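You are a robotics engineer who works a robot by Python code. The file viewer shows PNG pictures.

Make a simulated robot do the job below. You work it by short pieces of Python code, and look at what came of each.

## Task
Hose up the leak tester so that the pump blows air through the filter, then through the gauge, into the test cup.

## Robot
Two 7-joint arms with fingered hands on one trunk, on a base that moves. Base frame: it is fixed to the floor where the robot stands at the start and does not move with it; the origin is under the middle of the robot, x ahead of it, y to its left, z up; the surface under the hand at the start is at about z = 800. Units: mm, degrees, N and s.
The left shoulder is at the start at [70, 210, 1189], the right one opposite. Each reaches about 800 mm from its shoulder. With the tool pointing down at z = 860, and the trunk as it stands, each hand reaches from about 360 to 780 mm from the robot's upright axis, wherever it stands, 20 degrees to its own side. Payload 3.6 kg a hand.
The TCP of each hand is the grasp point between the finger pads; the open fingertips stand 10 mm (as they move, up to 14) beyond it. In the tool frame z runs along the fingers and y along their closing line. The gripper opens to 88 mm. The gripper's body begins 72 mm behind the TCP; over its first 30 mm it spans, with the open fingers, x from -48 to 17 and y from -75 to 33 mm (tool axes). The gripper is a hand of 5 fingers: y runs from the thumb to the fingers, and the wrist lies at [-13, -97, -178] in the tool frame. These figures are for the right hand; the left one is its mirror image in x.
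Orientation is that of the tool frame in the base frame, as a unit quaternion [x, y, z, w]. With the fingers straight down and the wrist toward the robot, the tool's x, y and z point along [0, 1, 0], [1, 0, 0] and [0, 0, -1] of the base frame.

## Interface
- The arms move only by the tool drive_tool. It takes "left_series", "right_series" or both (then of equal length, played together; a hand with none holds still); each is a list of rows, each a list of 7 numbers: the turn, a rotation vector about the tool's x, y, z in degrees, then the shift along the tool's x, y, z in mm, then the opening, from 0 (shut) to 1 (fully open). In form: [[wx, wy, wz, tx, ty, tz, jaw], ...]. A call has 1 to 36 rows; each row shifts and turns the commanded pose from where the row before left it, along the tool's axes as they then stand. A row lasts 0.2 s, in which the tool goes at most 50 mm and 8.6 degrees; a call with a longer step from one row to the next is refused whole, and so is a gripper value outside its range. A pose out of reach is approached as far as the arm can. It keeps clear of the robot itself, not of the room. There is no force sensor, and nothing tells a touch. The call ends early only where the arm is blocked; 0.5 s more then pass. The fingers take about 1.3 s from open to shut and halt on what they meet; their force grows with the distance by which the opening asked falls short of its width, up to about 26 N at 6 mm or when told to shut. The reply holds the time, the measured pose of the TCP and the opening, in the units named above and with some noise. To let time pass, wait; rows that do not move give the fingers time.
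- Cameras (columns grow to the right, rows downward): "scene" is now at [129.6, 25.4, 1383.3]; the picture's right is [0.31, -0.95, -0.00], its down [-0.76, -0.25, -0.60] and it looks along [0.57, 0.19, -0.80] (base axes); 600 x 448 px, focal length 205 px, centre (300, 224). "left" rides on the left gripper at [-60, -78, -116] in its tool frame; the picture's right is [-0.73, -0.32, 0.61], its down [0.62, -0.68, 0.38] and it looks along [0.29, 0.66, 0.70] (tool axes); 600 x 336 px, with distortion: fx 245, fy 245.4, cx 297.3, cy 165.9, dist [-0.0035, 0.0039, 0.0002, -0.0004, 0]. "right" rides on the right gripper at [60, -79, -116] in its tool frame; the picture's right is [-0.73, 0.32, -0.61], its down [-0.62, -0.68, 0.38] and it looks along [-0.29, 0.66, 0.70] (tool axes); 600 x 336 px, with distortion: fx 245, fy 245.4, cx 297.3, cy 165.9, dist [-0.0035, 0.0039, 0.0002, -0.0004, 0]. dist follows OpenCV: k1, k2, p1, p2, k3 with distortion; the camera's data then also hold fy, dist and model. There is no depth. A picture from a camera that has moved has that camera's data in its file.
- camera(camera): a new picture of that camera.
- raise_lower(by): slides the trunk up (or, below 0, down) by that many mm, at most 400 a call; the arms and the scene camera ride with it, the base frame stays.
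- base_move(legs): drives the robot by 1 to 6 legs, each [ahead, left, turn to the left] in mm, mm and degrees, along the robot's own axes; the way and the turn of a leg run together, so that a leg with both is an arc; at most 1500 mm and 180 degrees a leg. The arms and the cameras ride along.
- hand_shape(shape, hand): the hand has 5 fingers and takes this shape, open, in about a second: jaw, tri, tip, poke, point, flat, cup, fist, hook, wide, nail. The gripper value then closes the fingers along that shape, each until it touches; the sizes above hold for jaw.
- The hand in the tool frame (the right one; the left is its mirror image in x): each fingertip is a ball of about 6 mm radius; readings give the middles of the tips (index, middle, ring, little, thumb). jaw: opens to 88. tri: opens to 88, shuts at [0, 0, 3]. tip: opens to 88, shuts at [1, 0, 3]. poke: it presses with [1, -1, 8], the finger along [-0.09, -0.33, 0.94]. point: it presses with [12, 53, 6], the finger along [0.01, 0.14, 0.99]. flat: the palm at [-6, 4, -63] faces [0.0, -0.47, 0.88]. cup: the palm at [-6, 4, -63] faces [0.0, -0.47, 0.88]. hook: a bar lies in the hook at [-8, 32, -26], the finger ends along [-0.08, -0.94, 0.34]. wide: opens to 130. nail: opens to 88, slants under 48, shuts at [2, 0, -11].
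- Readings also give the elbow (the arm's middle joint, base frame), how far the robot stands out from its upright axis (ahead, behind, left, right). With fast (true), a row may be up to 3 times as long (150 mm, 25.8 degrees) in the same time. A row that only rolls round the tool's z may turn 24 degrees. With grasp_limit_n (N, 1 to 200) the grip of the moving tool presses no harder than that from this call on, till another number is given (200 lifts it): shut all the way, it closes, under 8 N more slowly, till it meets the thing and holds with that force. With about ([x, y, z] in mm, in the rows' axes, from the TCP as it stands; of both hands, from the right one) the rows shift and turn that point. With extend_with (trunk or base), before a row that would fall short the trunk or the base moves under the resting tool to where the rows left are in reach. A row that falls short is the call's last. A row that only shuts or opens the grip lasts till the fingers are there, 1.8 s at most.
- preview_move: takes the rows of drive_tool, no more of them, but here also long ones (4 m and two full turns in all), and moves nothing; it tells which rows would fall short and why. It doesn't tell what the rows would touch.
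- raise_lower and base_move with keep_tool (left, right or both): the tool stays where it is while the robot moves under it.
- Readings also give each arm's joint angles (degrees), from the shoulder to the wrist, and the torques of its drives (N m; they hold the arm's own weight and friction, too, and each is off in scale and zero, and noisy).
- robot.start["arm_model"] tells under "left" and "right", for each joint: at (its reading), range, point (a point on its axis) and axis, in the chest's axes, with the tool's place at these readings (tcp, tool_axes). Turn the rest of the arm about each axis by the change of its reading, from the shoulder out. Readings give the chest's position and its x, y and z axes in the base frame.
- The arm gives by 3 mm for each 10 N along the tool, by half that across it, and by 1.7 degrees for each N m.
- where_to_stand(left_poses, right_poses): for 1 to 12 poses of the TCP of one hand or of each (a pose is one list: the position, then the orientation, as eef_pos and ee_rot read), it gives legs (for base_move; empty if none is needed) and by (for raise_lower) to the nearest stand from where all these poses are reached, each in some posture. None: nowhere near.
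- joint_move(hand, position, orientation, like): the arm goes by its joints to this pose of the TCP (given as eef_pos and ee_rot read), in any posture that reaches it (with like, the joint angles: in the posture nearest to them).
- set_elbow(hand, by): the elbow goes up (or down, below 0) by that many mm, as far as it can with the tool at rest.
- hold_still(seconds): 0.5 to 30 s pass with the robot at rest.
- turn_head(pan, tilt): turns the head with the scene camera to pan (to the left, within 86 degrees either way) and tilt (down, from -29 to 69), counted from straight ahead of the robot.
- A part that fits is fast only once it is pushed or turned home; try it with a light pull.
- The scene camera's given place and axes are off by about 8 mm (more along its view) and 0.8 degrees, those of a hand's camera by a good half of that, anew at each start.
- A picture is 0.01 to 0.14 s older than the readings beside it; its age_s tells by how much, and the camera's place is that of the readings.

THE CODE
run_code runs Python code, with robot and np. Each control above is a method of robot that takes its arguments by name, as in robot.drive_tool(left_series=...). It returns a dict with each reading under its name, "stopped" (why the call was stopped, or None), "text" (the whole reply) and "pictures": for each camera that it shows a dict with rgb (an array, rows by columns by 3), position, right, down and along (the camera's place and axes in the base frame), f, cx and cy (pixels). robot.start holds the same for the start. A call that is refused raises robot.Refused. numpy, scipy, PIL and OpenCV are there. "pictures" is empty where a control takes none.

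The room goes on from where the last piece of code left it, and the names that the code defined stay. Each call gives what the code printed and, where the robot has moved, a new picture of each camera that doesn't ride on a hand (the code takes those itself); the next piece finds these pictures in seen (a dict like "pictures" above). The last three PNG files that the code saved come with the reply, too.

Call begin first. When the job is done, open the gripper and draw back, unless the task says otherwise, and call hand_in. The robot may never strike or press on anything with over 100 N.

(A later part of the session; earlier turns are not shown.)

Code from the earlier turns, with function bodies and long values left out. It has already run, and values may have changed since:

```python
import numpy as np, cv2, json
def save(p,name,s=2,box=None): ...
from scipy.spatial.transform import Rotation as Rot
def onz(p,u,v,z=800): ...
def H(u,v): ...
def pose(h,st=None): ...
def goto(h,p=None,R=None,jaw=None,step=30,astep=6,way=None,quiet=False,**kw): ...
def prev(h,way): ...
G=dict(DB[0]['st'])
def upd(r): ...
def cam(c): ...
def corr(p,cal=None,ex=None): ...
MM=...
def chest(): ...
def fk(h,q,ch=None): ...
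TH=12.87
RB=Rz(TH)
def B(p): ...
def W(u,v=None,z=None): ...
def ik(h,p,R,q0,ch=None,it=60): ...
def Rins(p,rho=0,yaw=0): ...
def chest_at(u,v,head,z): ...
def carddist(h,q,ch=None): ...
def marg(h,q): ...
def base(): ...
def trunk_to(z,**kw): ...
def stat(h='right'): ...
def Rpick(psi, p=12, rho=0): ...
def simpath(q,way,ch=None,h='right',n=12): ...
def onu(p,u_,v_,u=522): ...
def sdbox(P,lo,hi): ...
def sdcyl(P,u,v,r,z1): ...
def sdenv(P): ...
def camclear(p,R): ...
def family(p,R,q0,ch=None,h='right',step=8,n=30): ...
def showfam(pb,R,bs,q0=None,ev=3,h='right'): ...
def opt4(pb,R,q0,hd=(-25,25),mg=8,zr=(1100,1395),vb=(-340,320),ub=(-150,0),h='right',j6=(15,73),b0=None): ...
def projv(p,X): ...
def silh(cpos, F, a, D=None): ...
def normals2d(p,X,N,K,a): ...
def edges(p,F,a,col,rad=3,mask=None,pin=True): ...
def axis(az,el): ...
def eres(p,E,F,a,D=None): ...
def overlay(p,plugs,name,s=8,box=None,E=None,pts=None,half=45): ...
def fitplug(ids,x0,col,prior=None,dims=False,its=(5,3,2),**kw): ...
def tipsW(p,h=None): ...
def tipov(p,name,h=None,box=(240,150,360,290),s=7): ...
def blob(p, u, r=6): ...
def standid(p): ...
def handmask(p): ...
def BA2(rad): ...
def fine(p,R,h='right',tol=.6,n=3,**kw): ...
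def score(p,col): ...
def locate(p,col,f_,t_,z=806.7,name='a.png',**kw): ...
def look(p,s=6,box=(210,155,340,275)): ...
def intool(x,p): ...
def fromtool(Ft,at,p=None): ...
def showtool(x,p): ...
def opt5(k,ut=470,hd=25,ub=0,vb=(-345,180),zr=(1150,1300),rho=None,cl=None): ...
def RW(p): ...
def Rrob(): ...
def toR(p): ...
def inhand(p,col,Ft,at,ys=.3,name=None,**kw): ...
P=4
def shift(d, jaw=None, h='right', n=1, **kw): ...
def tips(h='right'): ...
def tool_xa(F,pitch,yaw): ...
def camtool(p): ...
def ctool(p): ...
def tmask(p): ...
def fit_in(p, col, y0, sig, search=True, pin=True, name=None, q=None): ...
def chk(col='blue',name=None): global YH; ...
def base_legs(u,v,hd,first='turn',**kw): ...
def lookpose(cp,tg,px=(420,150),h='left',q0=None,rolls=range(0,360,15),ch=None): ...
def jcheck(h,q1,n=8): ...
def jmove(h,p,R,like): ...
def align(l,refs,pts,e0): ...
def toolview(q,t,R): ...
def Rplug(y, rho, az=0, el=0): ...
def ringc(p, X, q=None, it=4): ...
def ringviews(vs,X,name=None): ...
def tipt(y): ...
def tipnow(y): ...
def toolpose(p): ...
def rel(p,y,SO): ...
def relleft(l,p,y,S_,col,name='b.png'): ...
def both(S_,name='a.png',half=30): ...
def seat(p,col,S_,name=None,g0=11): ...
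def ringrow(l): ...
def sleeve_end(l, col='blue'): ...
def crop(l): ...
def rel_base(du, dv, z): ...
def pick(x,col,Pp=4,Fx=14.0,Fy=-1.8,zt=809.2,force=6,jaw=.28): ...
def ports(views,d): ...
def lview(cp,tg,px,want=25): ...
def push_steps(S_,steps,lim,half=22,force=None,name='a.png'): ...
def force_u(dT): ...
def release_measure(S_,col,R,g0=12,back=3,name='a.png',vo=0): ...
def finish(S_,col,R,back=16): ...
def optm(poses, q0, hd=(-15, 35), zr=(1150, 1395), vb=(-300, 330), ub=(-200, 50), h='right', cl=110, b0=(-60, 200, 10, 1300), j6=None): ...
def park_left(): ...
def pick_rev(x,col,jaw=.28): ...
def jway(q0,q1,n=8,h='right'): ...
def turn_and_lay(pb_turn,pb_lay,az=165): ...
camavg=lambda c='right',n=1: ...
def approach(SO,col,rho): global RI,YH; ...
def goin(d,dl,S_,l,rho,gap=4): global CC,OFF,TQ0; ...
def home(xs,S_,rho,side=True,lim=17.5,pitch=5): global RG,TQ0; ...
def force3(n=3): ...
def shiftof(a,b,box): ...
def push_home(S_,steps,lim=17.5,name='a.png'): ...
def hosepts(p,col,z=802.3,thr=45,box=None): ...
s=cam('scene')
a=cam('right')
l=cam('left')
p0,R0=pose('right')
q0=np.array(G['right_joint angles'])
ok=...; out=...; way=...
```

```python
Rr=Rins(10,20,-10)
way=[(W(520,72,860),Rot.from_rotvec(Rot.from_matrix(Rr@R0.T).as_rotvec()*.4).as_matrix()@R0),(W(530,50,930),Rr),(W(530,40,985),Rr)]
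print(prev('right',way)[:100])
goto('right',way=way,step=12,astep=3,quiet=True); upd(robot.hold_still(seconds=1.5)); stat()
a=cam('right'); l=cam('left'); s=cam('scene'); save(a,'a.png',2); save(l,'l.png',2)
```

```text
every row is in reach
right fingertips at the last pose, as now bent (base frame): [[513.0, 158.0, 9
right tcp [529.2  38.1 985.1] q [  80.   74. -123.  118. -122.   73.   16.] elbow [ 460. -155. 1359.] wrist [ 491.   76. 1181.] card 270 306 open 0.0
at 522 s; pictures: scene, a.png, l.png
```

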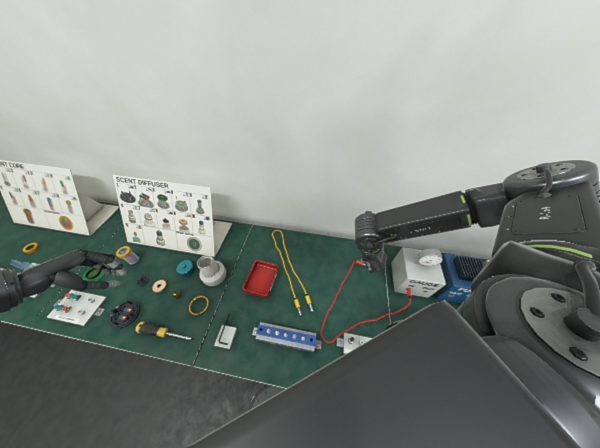

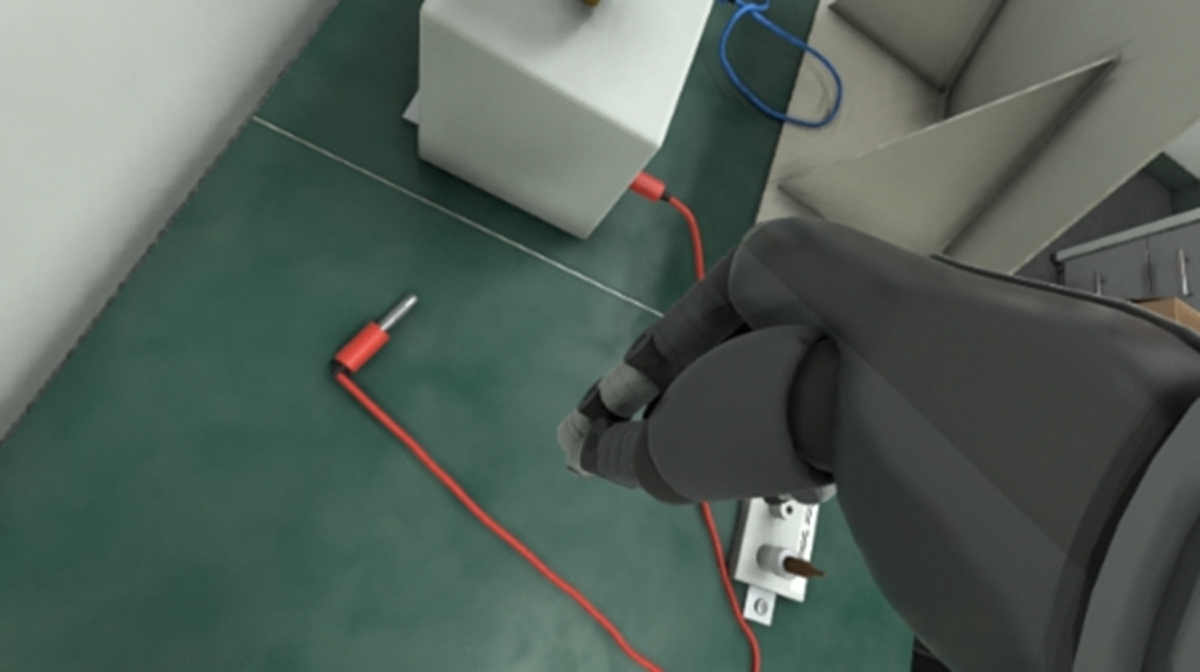

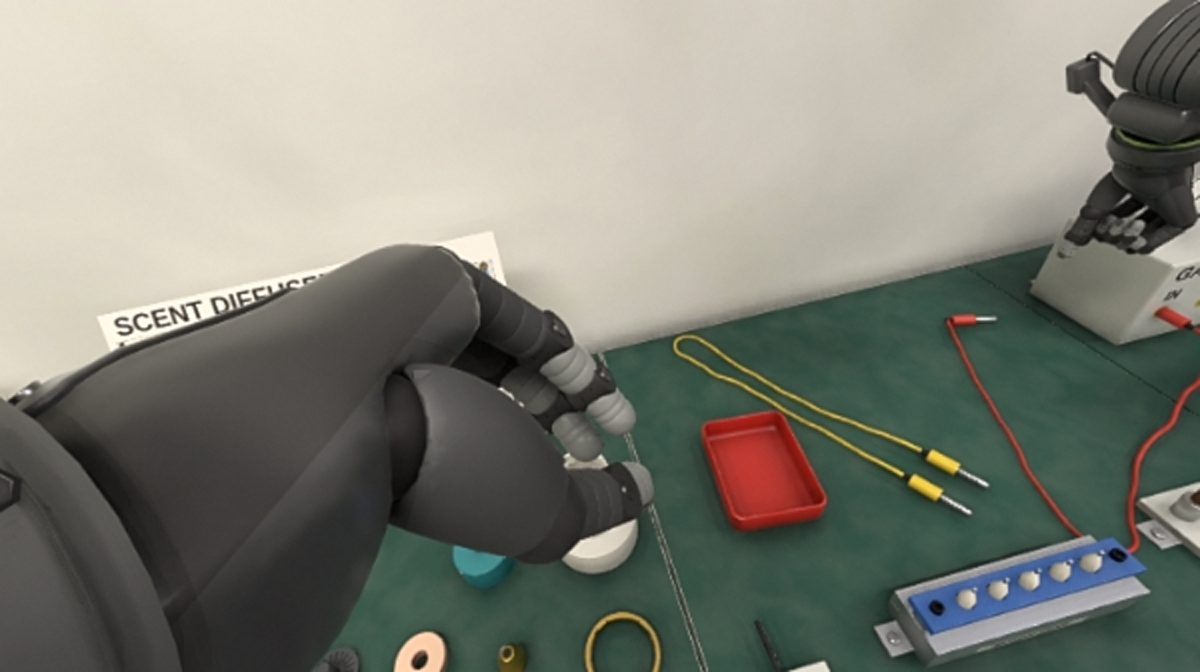

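```python
x=locate(a,'red',H(382,331),H(414,297),name='a.png'); print(x)
T=x[:3]-13.75*B(axis(x[3],0)); print(T)
xx,ok=optm([(np.r_[T[:2],809],Rpick(x[3]+180,4)),(np.array([520,80,810.]),Rpick(165,4))],[np.array([60,30,-110,50,-100,30,-60.]),np.array([67,31,-127,68,-115,1,-152.])],b0=(45,-80,33,1341))
xx,ok=optm([(np.r_[T[:2],809],Rpick(x[3]+180,4))],[np.array([60,30,-110,50,-100,30,-60.])],b0=(45,-80,33,1341))
```

```text
fit [ 619.8   -0.6  806.7 -107.7   -0. ] n [63] med res 0.07
[ 619.8   -0.6  806.7 -107.7   -0. ]
[624.   12.5 806.7]
ok marg 27 base [  50. -160.   35. 1371.] [array([  58.,    9., -120.,   42., -137.,   54.,  -52.]), array([  59.,   18., -120.,   56., -123.,    5., -145.])]
ok marg 30 base [ -68.  -51.   35. 1343.] [array([  60.,   24., -117.,   38., -132.,   40.,  -68.])]
at 522 s; pictures: a.png
```

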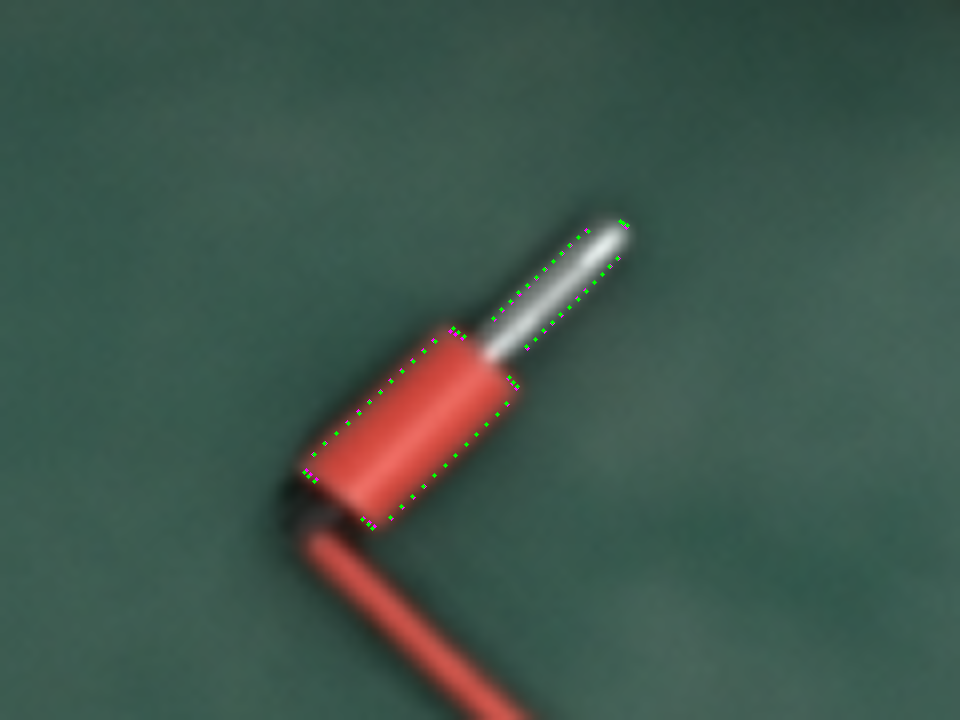

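```python
def armclear(q,ch=None,h='right'):
    p_,R_,pts,_=fk(h,q,ch); Pp=np.vstack([pts[3]+(pts[5]-pts[3])*t for t in np.linspace(0,1,12)]+[pts[1]+(pts[3]-pts[1])*t for t in np.linspace(0,1,12)])@RB
    return sdenv(Pp).min()
q0=np.array(G['right_joint angles'])
way=[(W(580,40,960),Rpick(30,4)),(W(600,30,930),Rpick(72,4))]
out,ok=simpath(q0,way); print(ok,[(q.round(),round(marg('right',q))) for q in out[5::6]])
print(prev('right',way)[:200])
q=out[-1]
for bs in [(45,-80,33,1341),(45,-110,35,1355),(50,-160,35,1371)]:
    ch=chest_at(bs[0],bs[1],TH+bs[2],bs[3])
    q1=ik('right',W(624,12.5,809),Rpick(72.3,4),[58,9,-120,42,-137,54,-52],ch); q2=ik('right',W(520,80,810),Rpick(165,4),[59,18,-120,56,-123,5,-145],ch)
    print(bs,[(None if q is None else (q.round(),round(marg('right',q)),np.round(carddist('right',q,ch)),round(armclear(q,ch)))) for q in(q1,q2)])
```

```text
False [(array([  80.,   66., -126.,  112., -126.,   78.,   -1.]), 3), (array([  81.,   60., -131.,  106., -133.,   79.,  -16.]), 2), (array([  81.,   63., -136.,  107., -149.,   69.,  -27.]), 11)]
every row is in reach
right fingertips at the last pose, as now bent (base frame): [[578.0, 166.0, 928.0], [575.0, 155.0, 969.0], [571.0, 140.0, 975.0], [569.0, 131.0, 979.0], [576.0, 161.0, 927.0]]
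(45, -80, 33, 1341) [(array([  65.,   25., -124.,   68., -144.,   58.,  -43.]), 20, array([174., 184.]), 126), (array([  56.,   35., -108.,   76., -133.,   13., -149.]), 23, array([153., 168.]), 95)]
(45, -110, 35, 1355) [(array([  63.,   21., -123.,   61., -142.,   57.,  -45.]), 22, array([169., 183.]), 129), (array([  55.,   31., -109.,   70., -132.,   11., -147.]), 25, array([153., 173.]), 97)]
(50, -160, 35, 1371) [(array([  58.,    9., -120.,   42., -137.,   54.,  -52.]), 27, array([145., 159.]), 133), (array([  59.,   18., -120.,   56., -123.,    6., -145.]), 27, array([152., 181.]), 106)]
at 524 s; pictures: scene
```

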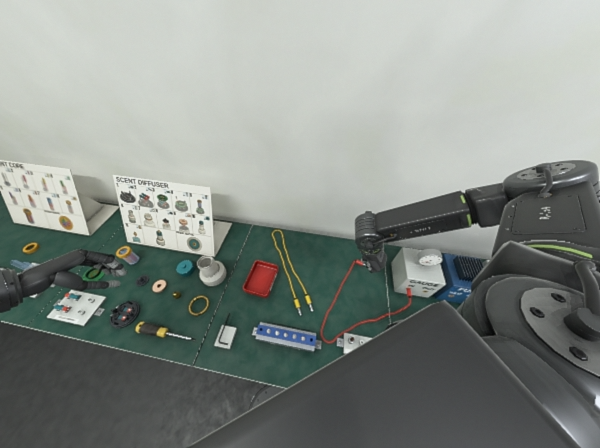

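```python
upd(robot.hand_shape(shape='tri',hand='right')); shift([0,0,0],jaw=.28)
q=np.array(G['right_joint angles']); Rm=Rins(4,15,25); pm=W(585,35,920)
out,ok=simpath(q,[(pm,Rm)]); print(ok,out[-1].round()); q=out[-1]
b=base()
for t in np.linspace(0,1,6):
    ch=chest_at(b[0]+(45-b[0])*t,b[1]+(-110-b[1])*t,TH+35,1395); q=ik('right',pm,Rm,q,ch); print(q.round(),round(marg('right',q)),np.round(carddist('right',q,ch)),round(armclear(q,ch)))
```

```text
True [  76.   64. -128.   98. -126.   59.  -22.]
[  76.   63. -128.   97. -126.   59.  -22.] 19 [270. 302.] 204
[  76.   55. -126.   95. -123.   63.  -19.] 18 [268. 295.] 204
[  75.   48. -124.   91. -119.   65.  -17.] 16 [266. 287.] 204
[  74.   39. -122.   86. -115.   68.  -17.] 13 [263. 279.] 204
[  73.   31. -119.   78. -112.   70.  -17.] 11 [256. 271.] 204
[  72.   22. -117.   68. -108.   72.  -20.] 9 [247. 261.] 204
at 529 s; pictures: scene
```

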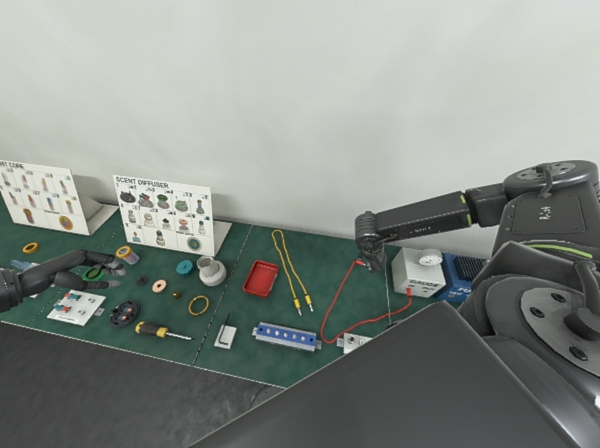

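```python
goto('right',pm,Rm,quiet=True); stat()
base_legs(45,-110,35,first='move',keep_tool='right'); stat()
way=[(W(615,15,880),Rpick(72,4))]; t=prev('right',way); print(t[:80])
if 'every row' in t: goto('right',way=way,quiet=True)
stat(); trunk_to(1355,keep_tool='right'); upd(robot.hold_still(seconds=.5)); stat()
a=cam('right'); save(a,'a.png',2)
```

```text
right tcp [585.7  35.3 920.1] q [  73.   65. -124.   98. -128.   61.  -23.] elbow [ 478. -118. 1334.] wrist [ 541.   66. 1116.] card 265 296 open 25.0
base [  48.  -109.2   34.9] None t 537.2
right tcp [584.7  36.  918.5] q [  70.   25. -113.   71. -113.   74.  -19.] elbow [ 504. -168. 1286.] wrist [ 539.   68. 1115.] card 243 257 open 25.0
every row is in reach
right fingertips at the last pose, as now bent (base frame
right tcp [615.   16.7 882.1] q [  70.   24. -130.   74. -140.   61.  -38.] elbow [ 501. -167. 1282.] wrist [ 513.   21. 1058.] card 210 254 open 25.0
chest [69.0, -89.5, 1354.8] None
right tcp [615.2  16.7 882.2] q [  77.   27. -129.   83. -138.   65.  -39.] elbow [ 514. -180. 1271.] wrist [ 512.   21. 1059.] card 209 239 open 25.0
at 541 s; pictures: scene, a.png
```

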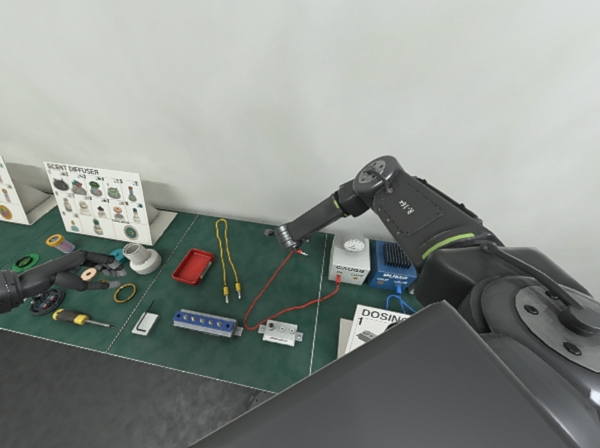

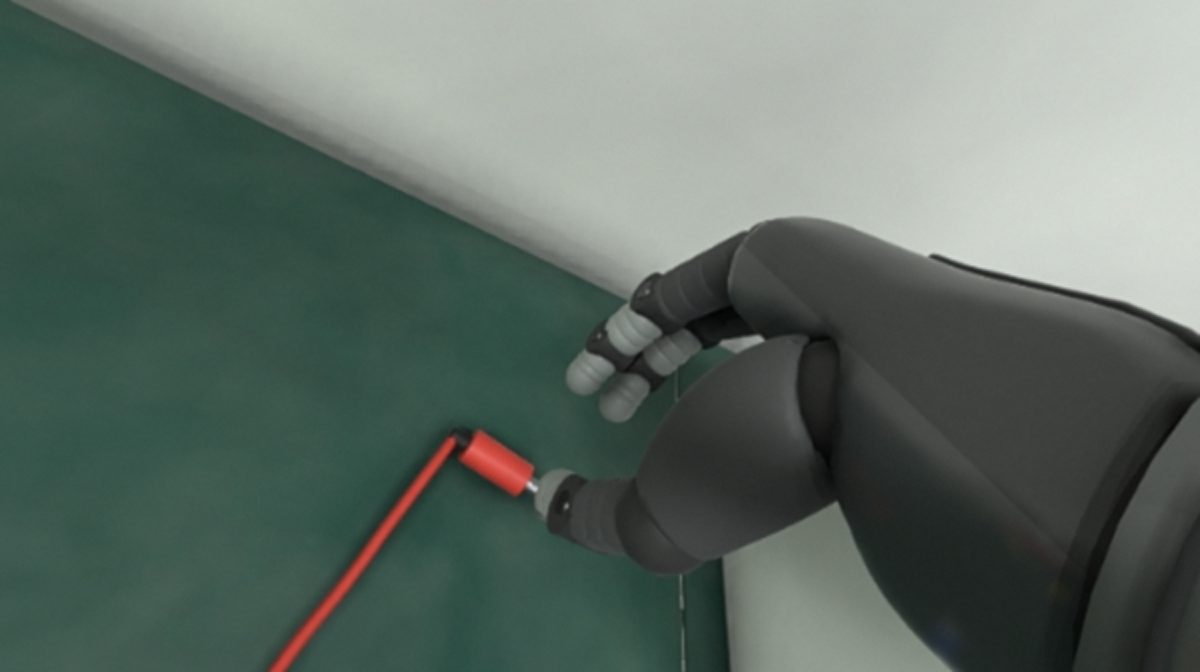

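```python
qq=corr(a); F=B(onz(qq,*H(524,481),806.7)); Cc=B(onz(qq,*H(470,446),806.7)); az=np.degrees(np.arctan2(*(F-Cc)[1::-1])); print(F,az)
x,E=fitplug([a['id']],[*F,az,0],'red',prior=lambda y:[(y[2]-806.7)/.1,y[4]/.2],mask=tmask(a),its=(4,3,2),pin=False)
overlay(qq,[(W(x[:3]),axis(*x[3:5]))],'b.png',E=E[0])
pick_rev(x,'red')
```

```text
[618.9  -0.7 806.7] -107.81339382436772
fit [ 619.1   -0.3  806.7 -108.2    0. ] n [33] med res 0.13
right tcp [623.9  11.6 815.5] q [  67.   21. -129.   66. -140.   58.  -39.] elbow [ 491. -161. 1223.] wrist [520.  19. 994.] card 183 199 open 25.0
fit [ 619.9   -2.   806.7 -108.9    0. ] n [24] med res 0.08
centre in tool [-2.  -0.4 10.5]
down [624.1  10.8 810.1]
10.0 [  7.1   8.6   4.5  -6.6  10.    3.4   0.4 -12.5   2. ]
9.6 [  6.8   9.1   3.3  -6.6  10.    3.4  -0.3 -12.1   3.8]
at 549 s; pictures: scene, b.png, a.png
```

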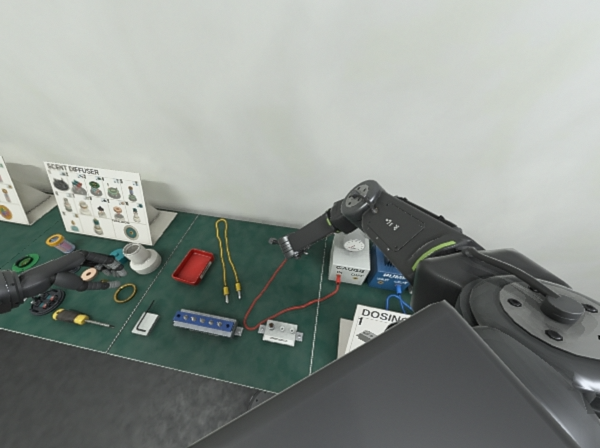

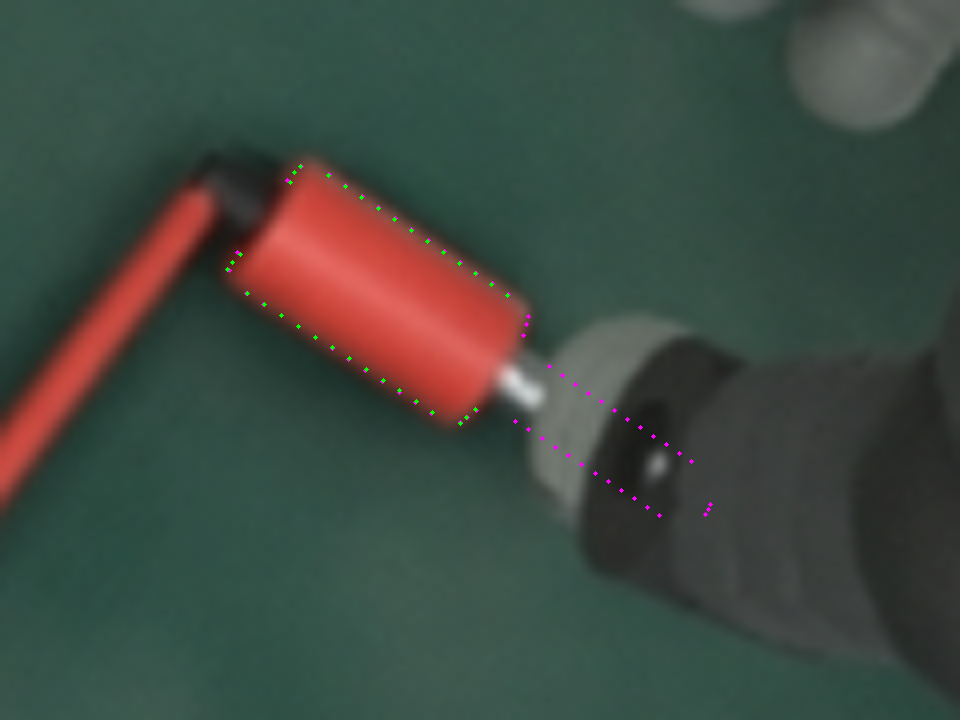

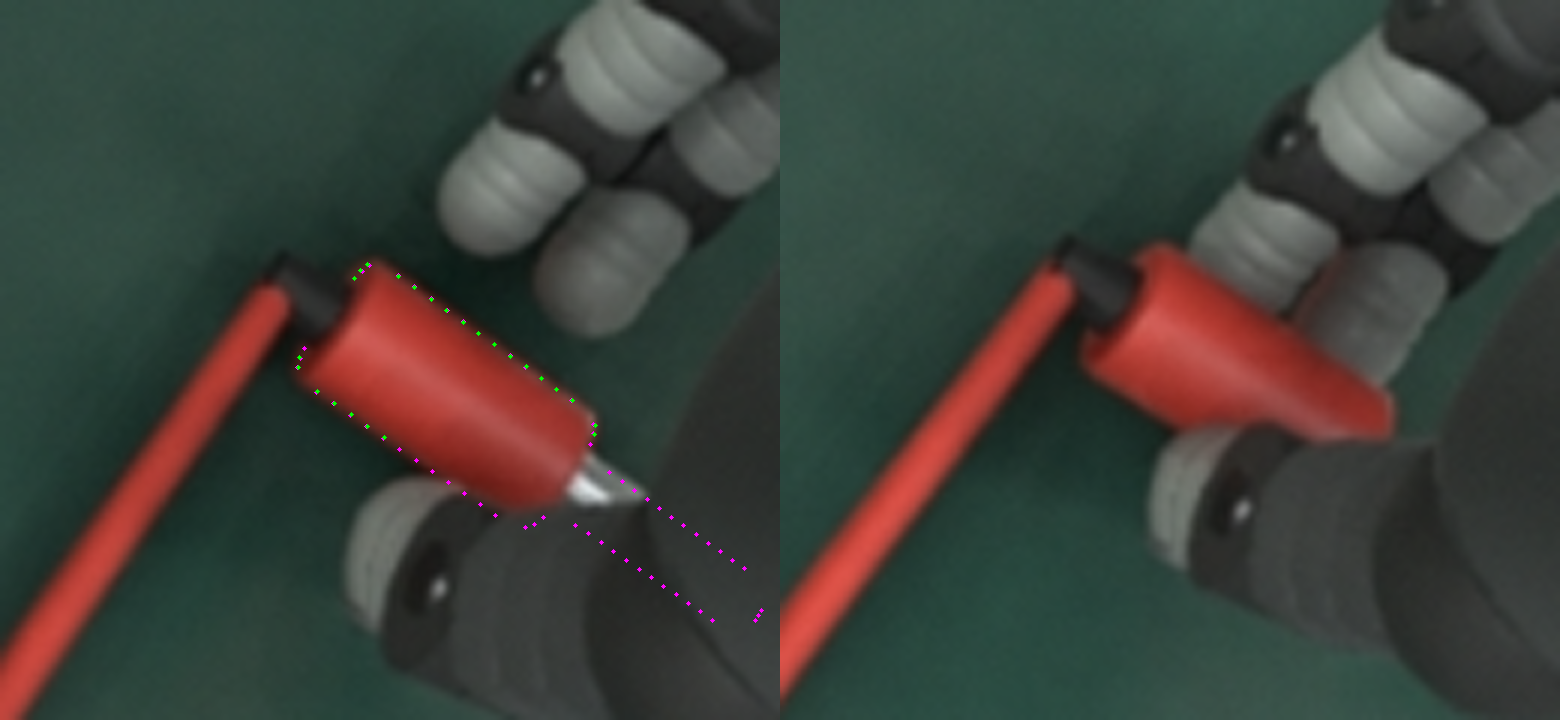

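```python
for pb in [(580,40),(560,50),(540,60),(520,60)]:
    f1=[q for q in family(W(*pb,810),Rpick(172,P),[59,18,-120,56,-123,5,-150]) if q[2]<-95]; f1.sort(key=lambda q:-marg('right',q))
    f2=family(W(*pb,810),Rpick(-10,P),[60,25,-110,60,-100,60,10]); f2.sort(key=lambda q:-marg('right',q))
    print(pb,[(q.round(),round(marg('right',q)),round(armclear(q))) for q in f1[:1]+f2[:1]])
    optm([(np.r_[pb,809.],Rpick(-10,P))],[np.array([60,25,-110,60,-100,60,10.])],b0=(45,0,35,1380))
```

```text
(580, 40) [(array([  68.,   28., -136.,   58., -151.,  -13., -116.]), 11, 67)]
ok marg 20 base [ -36.  224.   35. 1395.] [array([  50.,   29., -127.,   23.,  -84.,   61.,  -34.])]
(560, 50) [(array([  67.,   28., -133.,   63., -151.,   -8., -118.]), 13, 74)]
ok marg 21 base [ -57.  245.   35. 1395.] [array([  50.,   30., -126.,   23.,  -84.,   60.,  -34.])]
(540, 60) [(array([  66.,   29., -130.,   67., -148.,   -4., -122.]), 16, 84)]
ok marg 22 base [-116.  330.   35. 1349.] [array([  53.,   40., -125.,   24.,  -84.,   59.,  -44.])]
(520, 60) [(array([  63.,   32., -124.,   71., -130.,    2., -145.]), 23, 87)]
ok marg 24 base [-116.  330.   35. 1372.] [array([  50.,   40., -123.,   26.,  -86.,   57.,  -41.])]
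at 549 s; pictures: none, as the robot has not moved
```

```python
qs=np.array(G['right_joint angles']); s_=(W(612,18,858),Rpick(76,P)); qa=ik('right',*s_,qs); print(qa.round())
for az in (172,180,188):
    f=[q for q in family(W(535,62,858),Rpick(az,P),[67,31,-127,68,-125,1,-152]) if marg('right',q)>6 and q[2]<-95]; f.sort(key=lambda q:-marg('right',q))
    for q in f[:2]:
        way=[s_]+jway(qa,q,6)+[(W(530,63,835),Rpick(az,P)),(W(530,63,815),Rpick(az,P))]
        print(az,q.round(),round(marg('right',q)),round(armclear(q)),prev('right',way)[:40],[B(w[0]).round() for w in way[1:7]])
```

```text
[  73.   25. -130.   78. -141.   61.  -40.]
172 [  73.   35. -129.   80. -122.    4. -149.] 18 105 every row is in reach
right fingertips a [array([590.,  21., 845.]), array([569.,  25., 838.]), array([553.,  31., 837.]), array([542.,  39., 840.]), array([536.,  50., 847.]), array([535.,  62., 858.])]
172 [  73.   34. -130.   80. -127.    3. -144.] 17 105 every row is in reach
right fingertips a [array([592.,  23., 846.]), array([573.,  28., 839.]), array([558.,  34., 838.]), array([546.,  41., 841.]), array([538.,  51., 848.]), array([535.,  62., 858.])]
180 [  78.   29. -139.   76. -152.   -7. -118.] 8 109 every row is in reach
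right fingertips a [array([602.,  33., 850.]), array([590.,  45., 846.]), array([577.,  53., 844.]), array([564.,  59., 846.]), array([550.,  62., 851.]), array([535.,  62., 858.])]
180 [  78.   29. -141.   76. -146.   -7. -123.] 6 110 every row is in reach
right fingertips a [array([600.,  31., 849.]), array([587.,  42., 844.]), array([574.,  50., 842.]), array([561.,  56., 845.]), array([548.,  60., 850.]), array([535.,  62., 858.])]
at 549 s; pictures: scene
```

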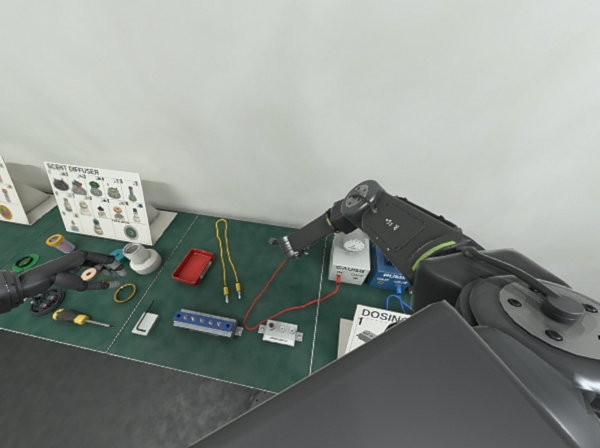

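```python
az=172
f=[q for q in family(W(545,64,862),Rpick(az,P),[67,31,-127,68,-125,1,-152]) if marg('right',q)>10 and q[2]<-95]; f.sort(key=lambda q:-marg('right',q)); q=f[0]
s_=(W(614,18,865),Rpick(76,P)); qa=ik('right',*s_,qs)
way=[s_]+jway(qa,q,6)+[(W(542,64,835),Rpick(az,P)),(W(545,64,815),Rpick(az,P))]
t=prev('right',way); print(q.round(),t[:40],armclear(ik('right',*way[-1],q)))
assert 'every row' in t
goto('right',way=way[:-2],step=15,astep=4); stat(); print(tips())
goto('right',way=way[-2:],step=10,astep=4); stat(); upd(robot.hold_still(seconds=.5))
c=cam('right'); save(c,'a.png')
```

```text
[  76.   32. -135.   78. -148.   -0. -119.] every row is in reach
right fingertips a 88.00755124991268
right at [518.2 182.4 863.4] err [ 1.1 -1.4  1.4] ang 0.5 open 10.5 q [77.0, 32.5, -135.3, 78.6, -133.3, -0.2, -132.8]
right tcp [545.8  62.4 863.4] q [  77.   32. -135.   79. -133.   -0. -133.] elbow [ 520. -210. 1274.] wrist [ 557.  -38. 1040.] card 212 242 open 10.5
[  6.8   9.1   3.3  -6.6  10.    3.4   0.3 -12.7   2.3]
right at [517.9 185.2 814.6] err [ 0.8  1.4 -0.4] ang 0.2 open 10.5 q [68.7, 27.7, -133.6, 67.0, -134.0, -4.3, -133.3]
right tcp [546.1  65.2 814.6] q [  69.   28. -134.   67. -134.   -4. -133.] elbow [ 504. -193. 1234.] wrist [555. -36. 993.] card 191 212 open 10.5
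at 559 s; pictures: scene, a.png
```

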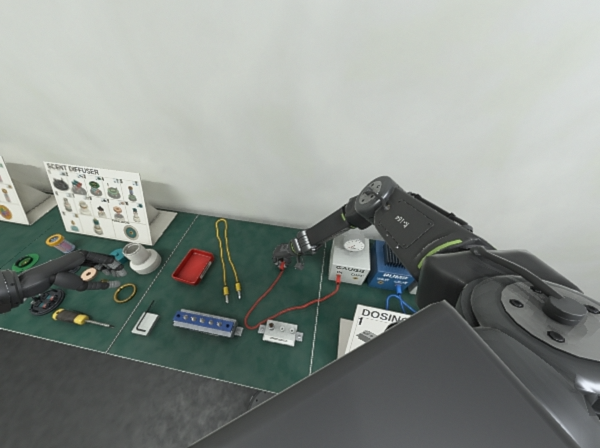

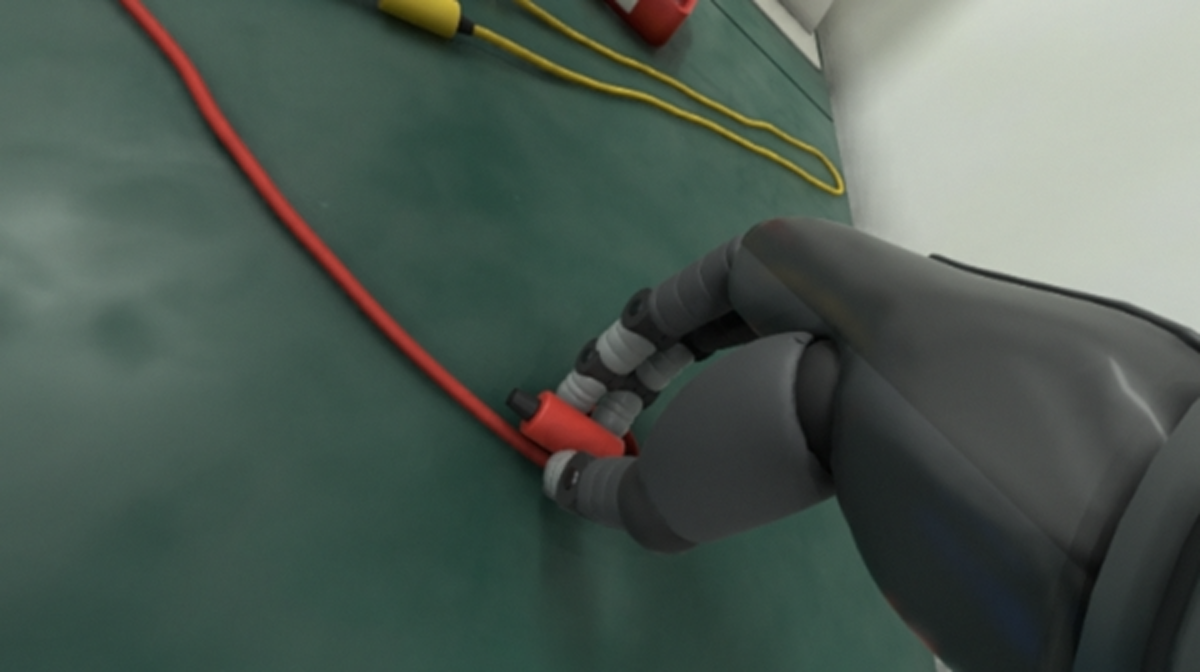

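```python
for pb in [(595,60),(610,70),(600,110)]:
  for az in (-15,0):
    print(pb,az,end=' '); optm([(np.r_[pb,809.],Rpick(az,P))],[np.array([50,29,-127,23,-84,61,-34.])],b0=(0,200,35,1380))
qs=np.array(G['right_joint angles'])
for pb in [(595,60),(610,70),(600,110),(590,130)]:
    q=ik('right',W(*pb,812),Rpick(172,P),qs); print(pb,None if q is None else (q.round(),round(marg('right',q)),round(armclear(q))))
l=cam('left'); save(l,'l.png'); s=cam('scene'); save(s,'s.png',6,(220,220,360,350))
```

```text
(595, 60) -15 ok marg 16 base [  10.  189.   35. 1395.] [array([  55.,   28., -131.,   34.,  -83.,   65.,  -20.])]
(595, 60) 0 ok marg 23 base [ -34.  222.   35. 1395.] [array([  51.,   29., -124.,   25.,  -92.,   58.,  -37.])]
(610, 70) -15 ok marg 15 base [  41.  171.   35. 1395.] [array([  57.,   26., -132.,   39.,  -84.,   66.,  -14.])]
(610, 70) 0 ok marg 21 base [ -16.  207.   35. 1395.] [array([  51.,   25., -126.,   23.,  -91.,   60.,  -36.])]
(600, 110) -15 ok marg 13 base [  50.  167.   35. 1395.] [array([  58.,   21., -134.,   39.,  -82.,   68.,  -10.])]
(600, 110) 0 ok marg 19 base [ -17.  208.   35. 1395.] [array([  52.,   20., -128.,   21.,  -88.,   62.,  -34.])]
(595, 60) (array([  70.,   20., -147.,   51., -137.,  -19., -117.]), 0, 88)
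(610, 70) (array([  68.,   17., -147.,   42., -145.,  -23., -107.]), 0, 96)
(600, 110) (array([  65.,   11., -147.,   35., -151.,  -23.,  -98.]), 0, 126)
(590, 130) (array([  65.,    8., -147.,   32., -153.,  -23.,  -95.]), 0, 142)
at 559 s; pictures: l.png, s.png
```

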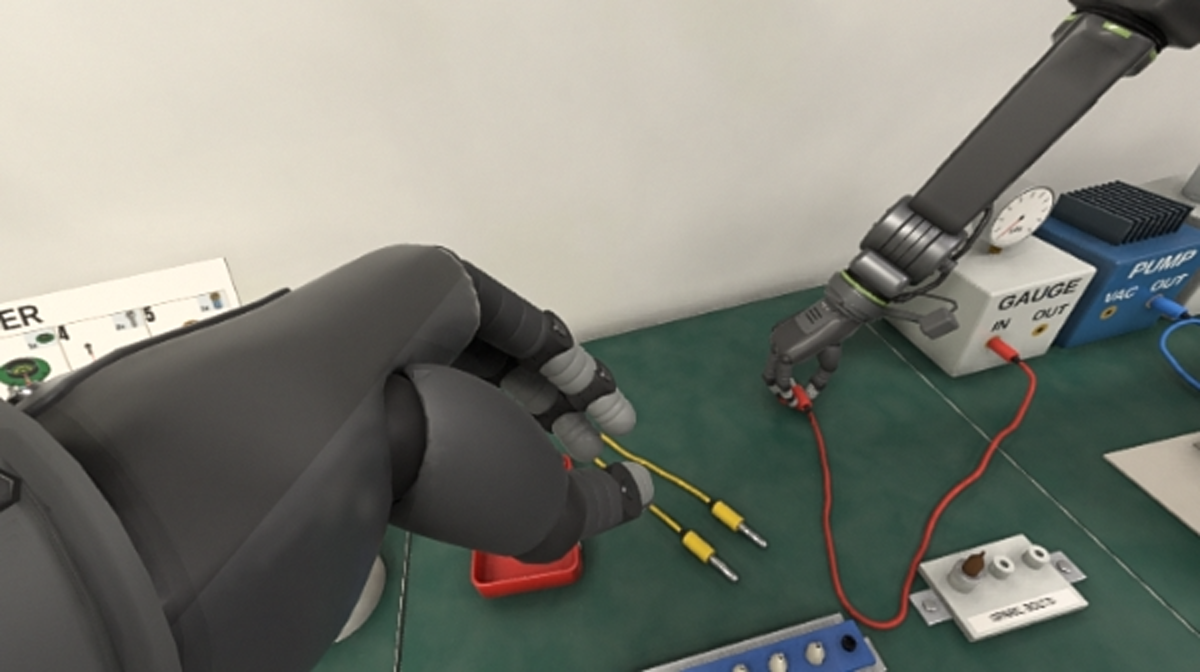

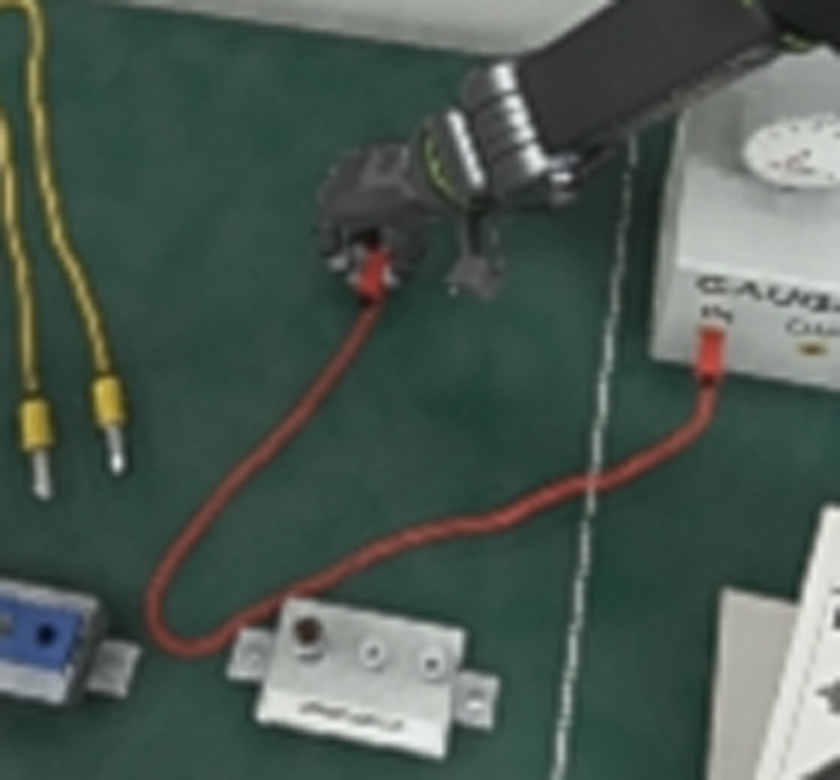

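```python
for az in (160,166,172):
  for pb in [(600,60),(615,60)]:
    f=family(W(*pb,820),Rpick(az,P),qs); f.sort(key=lambda q:-marg('right',q))
    print(az,pb,[(q.round(),round(marg('right',q)),round(armclear(q))) for q in f[:1]], prev('right',[(W(546,65,830),Rpick(172,P)),(W(*pb,825),Rpick(az,P)),(W(*pb,811),Rpick(az,P))])[:30])
```

```text
160 (600, 60) [(array([  68.,   27., -132.,   59., -147.,   -4., -111.]), 15, 84)] every row is in reach
right fi
160 (615, 60) [(array([  68.,   25., -135.,   54., -152.,   -8., -103.]), 12, 85)] every row is in reach
right fi
166 (600, 60) [(array([  69.,   25., -136.,   55., -154.,  -10., -106.]), 10, 85)] every row is in reach
right fi
166 (615, 60) [(array([  68.,   23., -138.,   50., -154.,  -15., -103.]), 9, 87)] every row is in reach
right fi
172 (600, 60) [(array([  70.,   23., -141.,   51., -152.,  -17., -108.]), 6, 89)] every row is in reach
right fi
172 (615, 60) [(array([  68.,   22., -140.,   45., -158.,  -21., -102.]), 6, 88)] every row is in reach
right fi
at 559 s; pictures: scene
```

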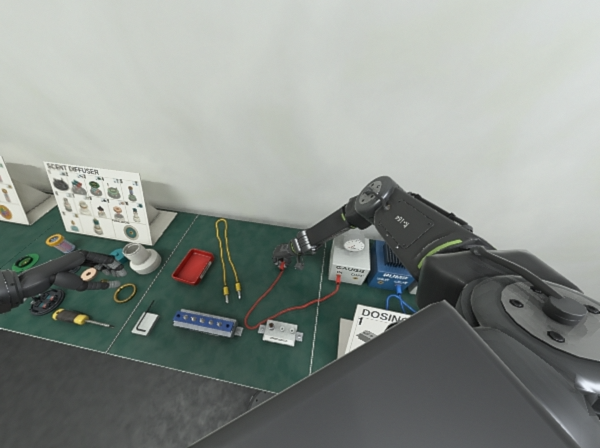

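```python
goto('right',way=[(W(548,65,835),Rpick(172,P)),(W(605,62,832),Rpick(170,P))],step=10,astep=4); upd(robot.hold_still(seconds=.5)); stat(); print(tips())
c=cam('right'); save(c,'a.png'); l=cam('left'); save(l,'l.png')
```

```text
right at [575.5 194.8 831.6] err [-0.5 -0.4 -0.4] ang 0.3 open 10.5 q [74.1, 22.2, -147.4, 56.0, -135.3, -16.4, -118.5]
right tcp [604.7  61.7 831.7] q [  74.   22. -147.   56. -135.  -16. -118.] elbow [ 505. -164. 1252.] wrist [ 611.  -39. 1010.] card 221 225 open 10.5
[  6.8   9.1   3.3  -6.6  10.    3.4   0.3 -12.7   2.3]
at 562 s; pictures: scene, a.png, l.png
```

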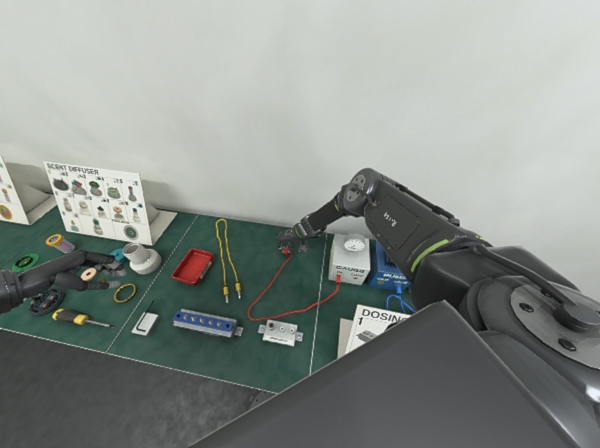

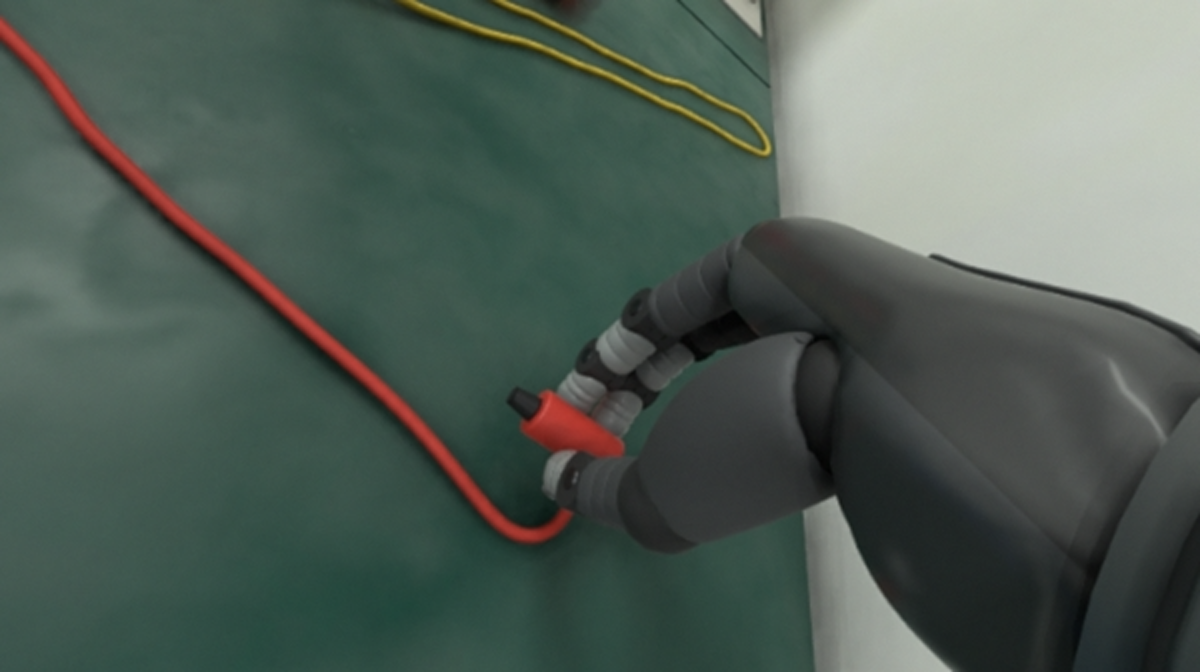

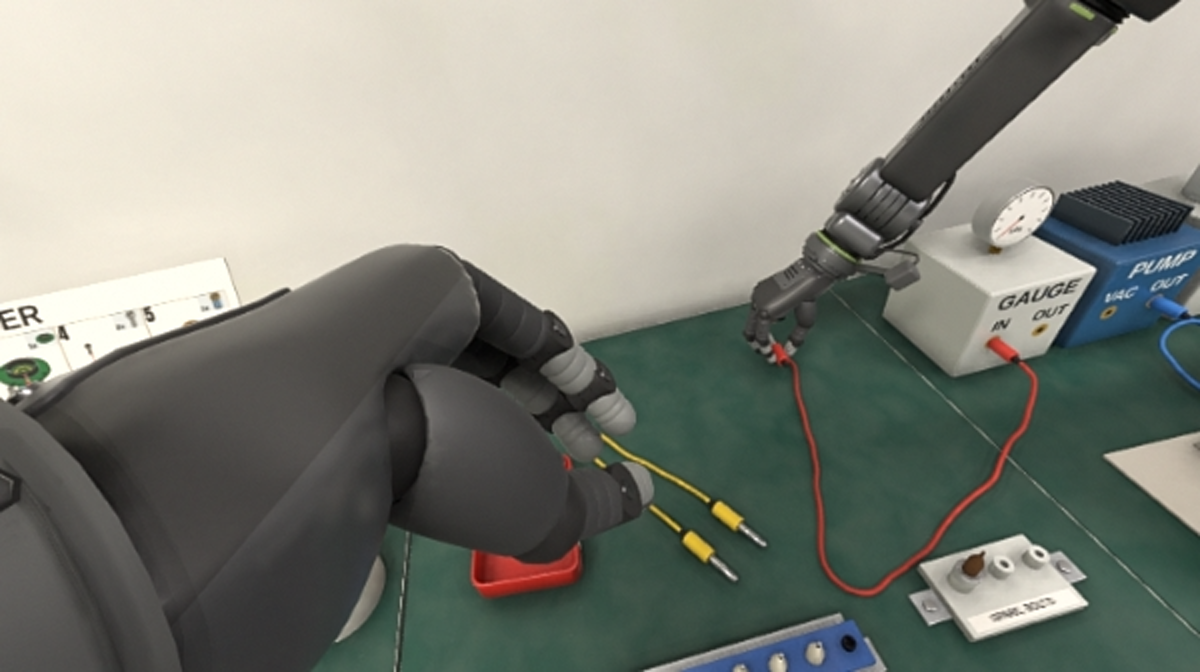

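```python
qs=np.array(G['right_joint angles'])
for pb in [(560,70,930),(540,80,980),(520,100,1000),(500,120,1020)]:
  for az in (150,165):
    f=family(W(*pb),Rpick(az,P),qs); f.sort(key=lambda q:-marg('right',q))
    print(az,pb,[(q.round(),round(marg('right',q))) for q in f[:1]], prev('right',[(W(580,65,870),Rpick(165,P)),(W(*pb),Rpick(az,P))])[:30])
save(c,'a.png',8,(220,160,340,290))
```

```text
150 (560, 70, 930) [(array([  45.,   45.,  -75.,   94., -139.,   41., -145.]), 25)] every row is in reach
right fi
165 (560, 70, 930) [(array([  78.,   42., -121.,   89., -119.,   16., -149.]), 23)] every row is in reach
right fi
150 (540, 80, 980) [(array([  56.,   48.,  -83.,  104., -139.,   46., -135.]), 25)] every row is in reach
right fi
165 (540, 80, 980) [(array([  82.,   45., -117.,   99., -122.,   24., -144.]), 28)] every row is in reach
right fi
150 (520, 100, 1000) [(array([  66.,   45.,  -93.,  107., -140.,   47., -125.]), 24)] every row is in reach
right fi
165 (520, 100, 1000) [(array([  81.,   44., -111.,  103., -125.,   31., -141.]), 31)] every row is in reach
right fi
150 (500, 120, 1020) [(array([  73.,   42.,  -98.,  109., -140.,   50., -119.]), 24)] every row is in reach
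right fi
165 (500, 120, 1020) [(array([  84.,   41., -112.,  105., -127.,   34., -134.]), 35)] every row is in reach
right fi
at 562 s; pictures: scene, a.png
```

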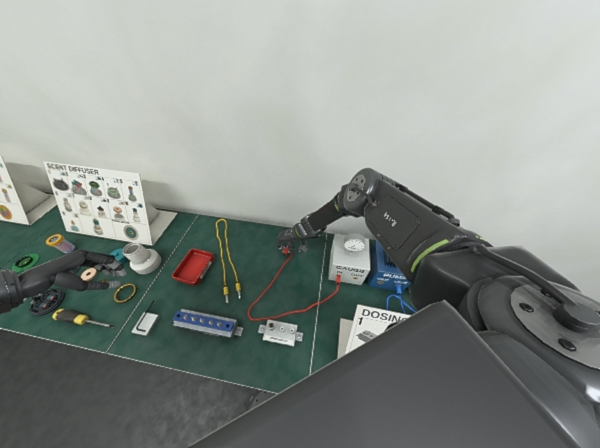

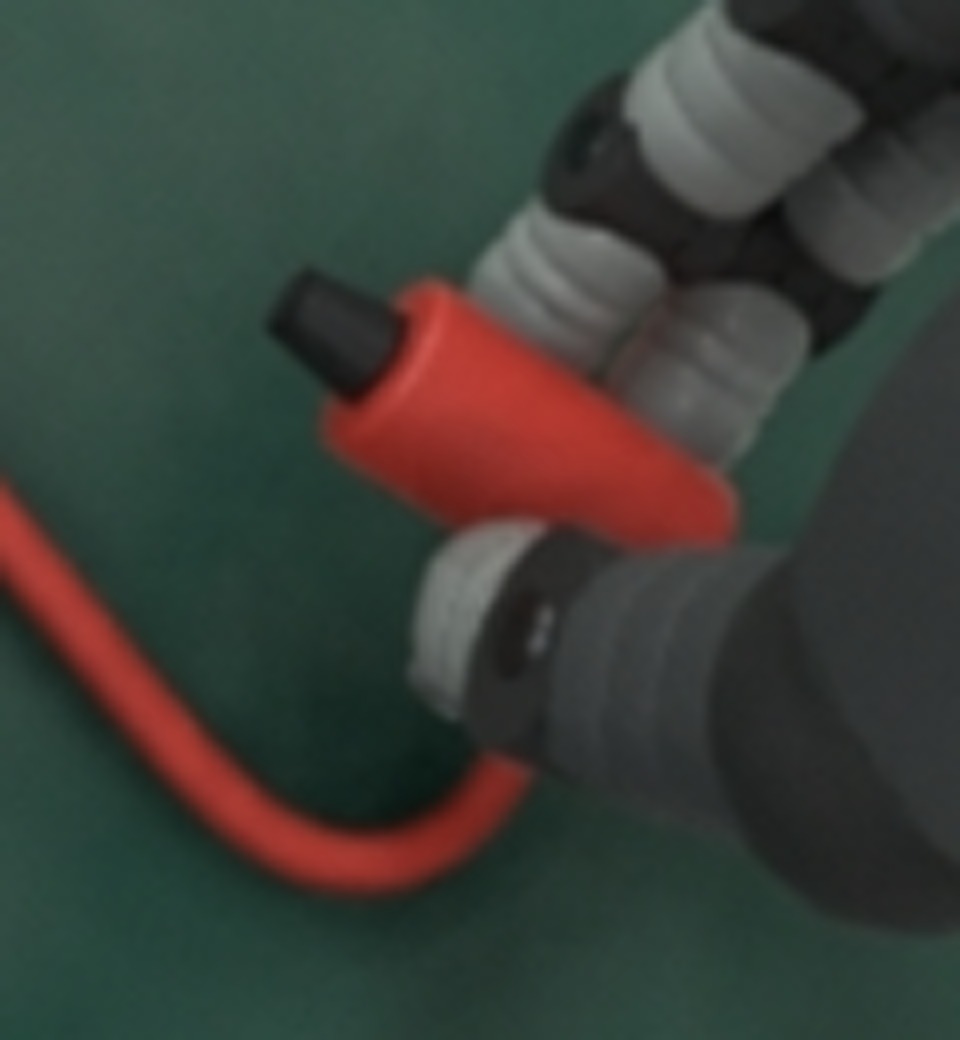

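```python
goto('right',way=[(W(595,65,870),Rpick(165,P)),(W(560,75,940),Rpick(165,P)),(W(545,80,985),Rpick(165,P))],step=12,astep=4); upd(robot.hold_still(seconds=1)); stat(); print(tips())
c=cam('right'); save(c,'a.png'); l=cam('left'); save(l,'l.png')
```

```text
right at [512.8 198.1 985.3] err [-0.7 -1.3  0.3] ang 0.2 open 10.5 q [91.1, 41.8, -129.3, 99.3, -125.4, 17.5, -134.1]
right tcp [544.1  79.  985.5] q [  91.   42. -129.   99. -125.   17. -134.] elbow [ 533. -251. 1346.] wrist [ 544.  -22. 1163.] card 253 283 open 10.5
[  6.8   9.1   3.3  -6.6  10.    3.4   0.3 -12.7   2.3]
at 566 s; pictures: scene, a.png, l.png
```

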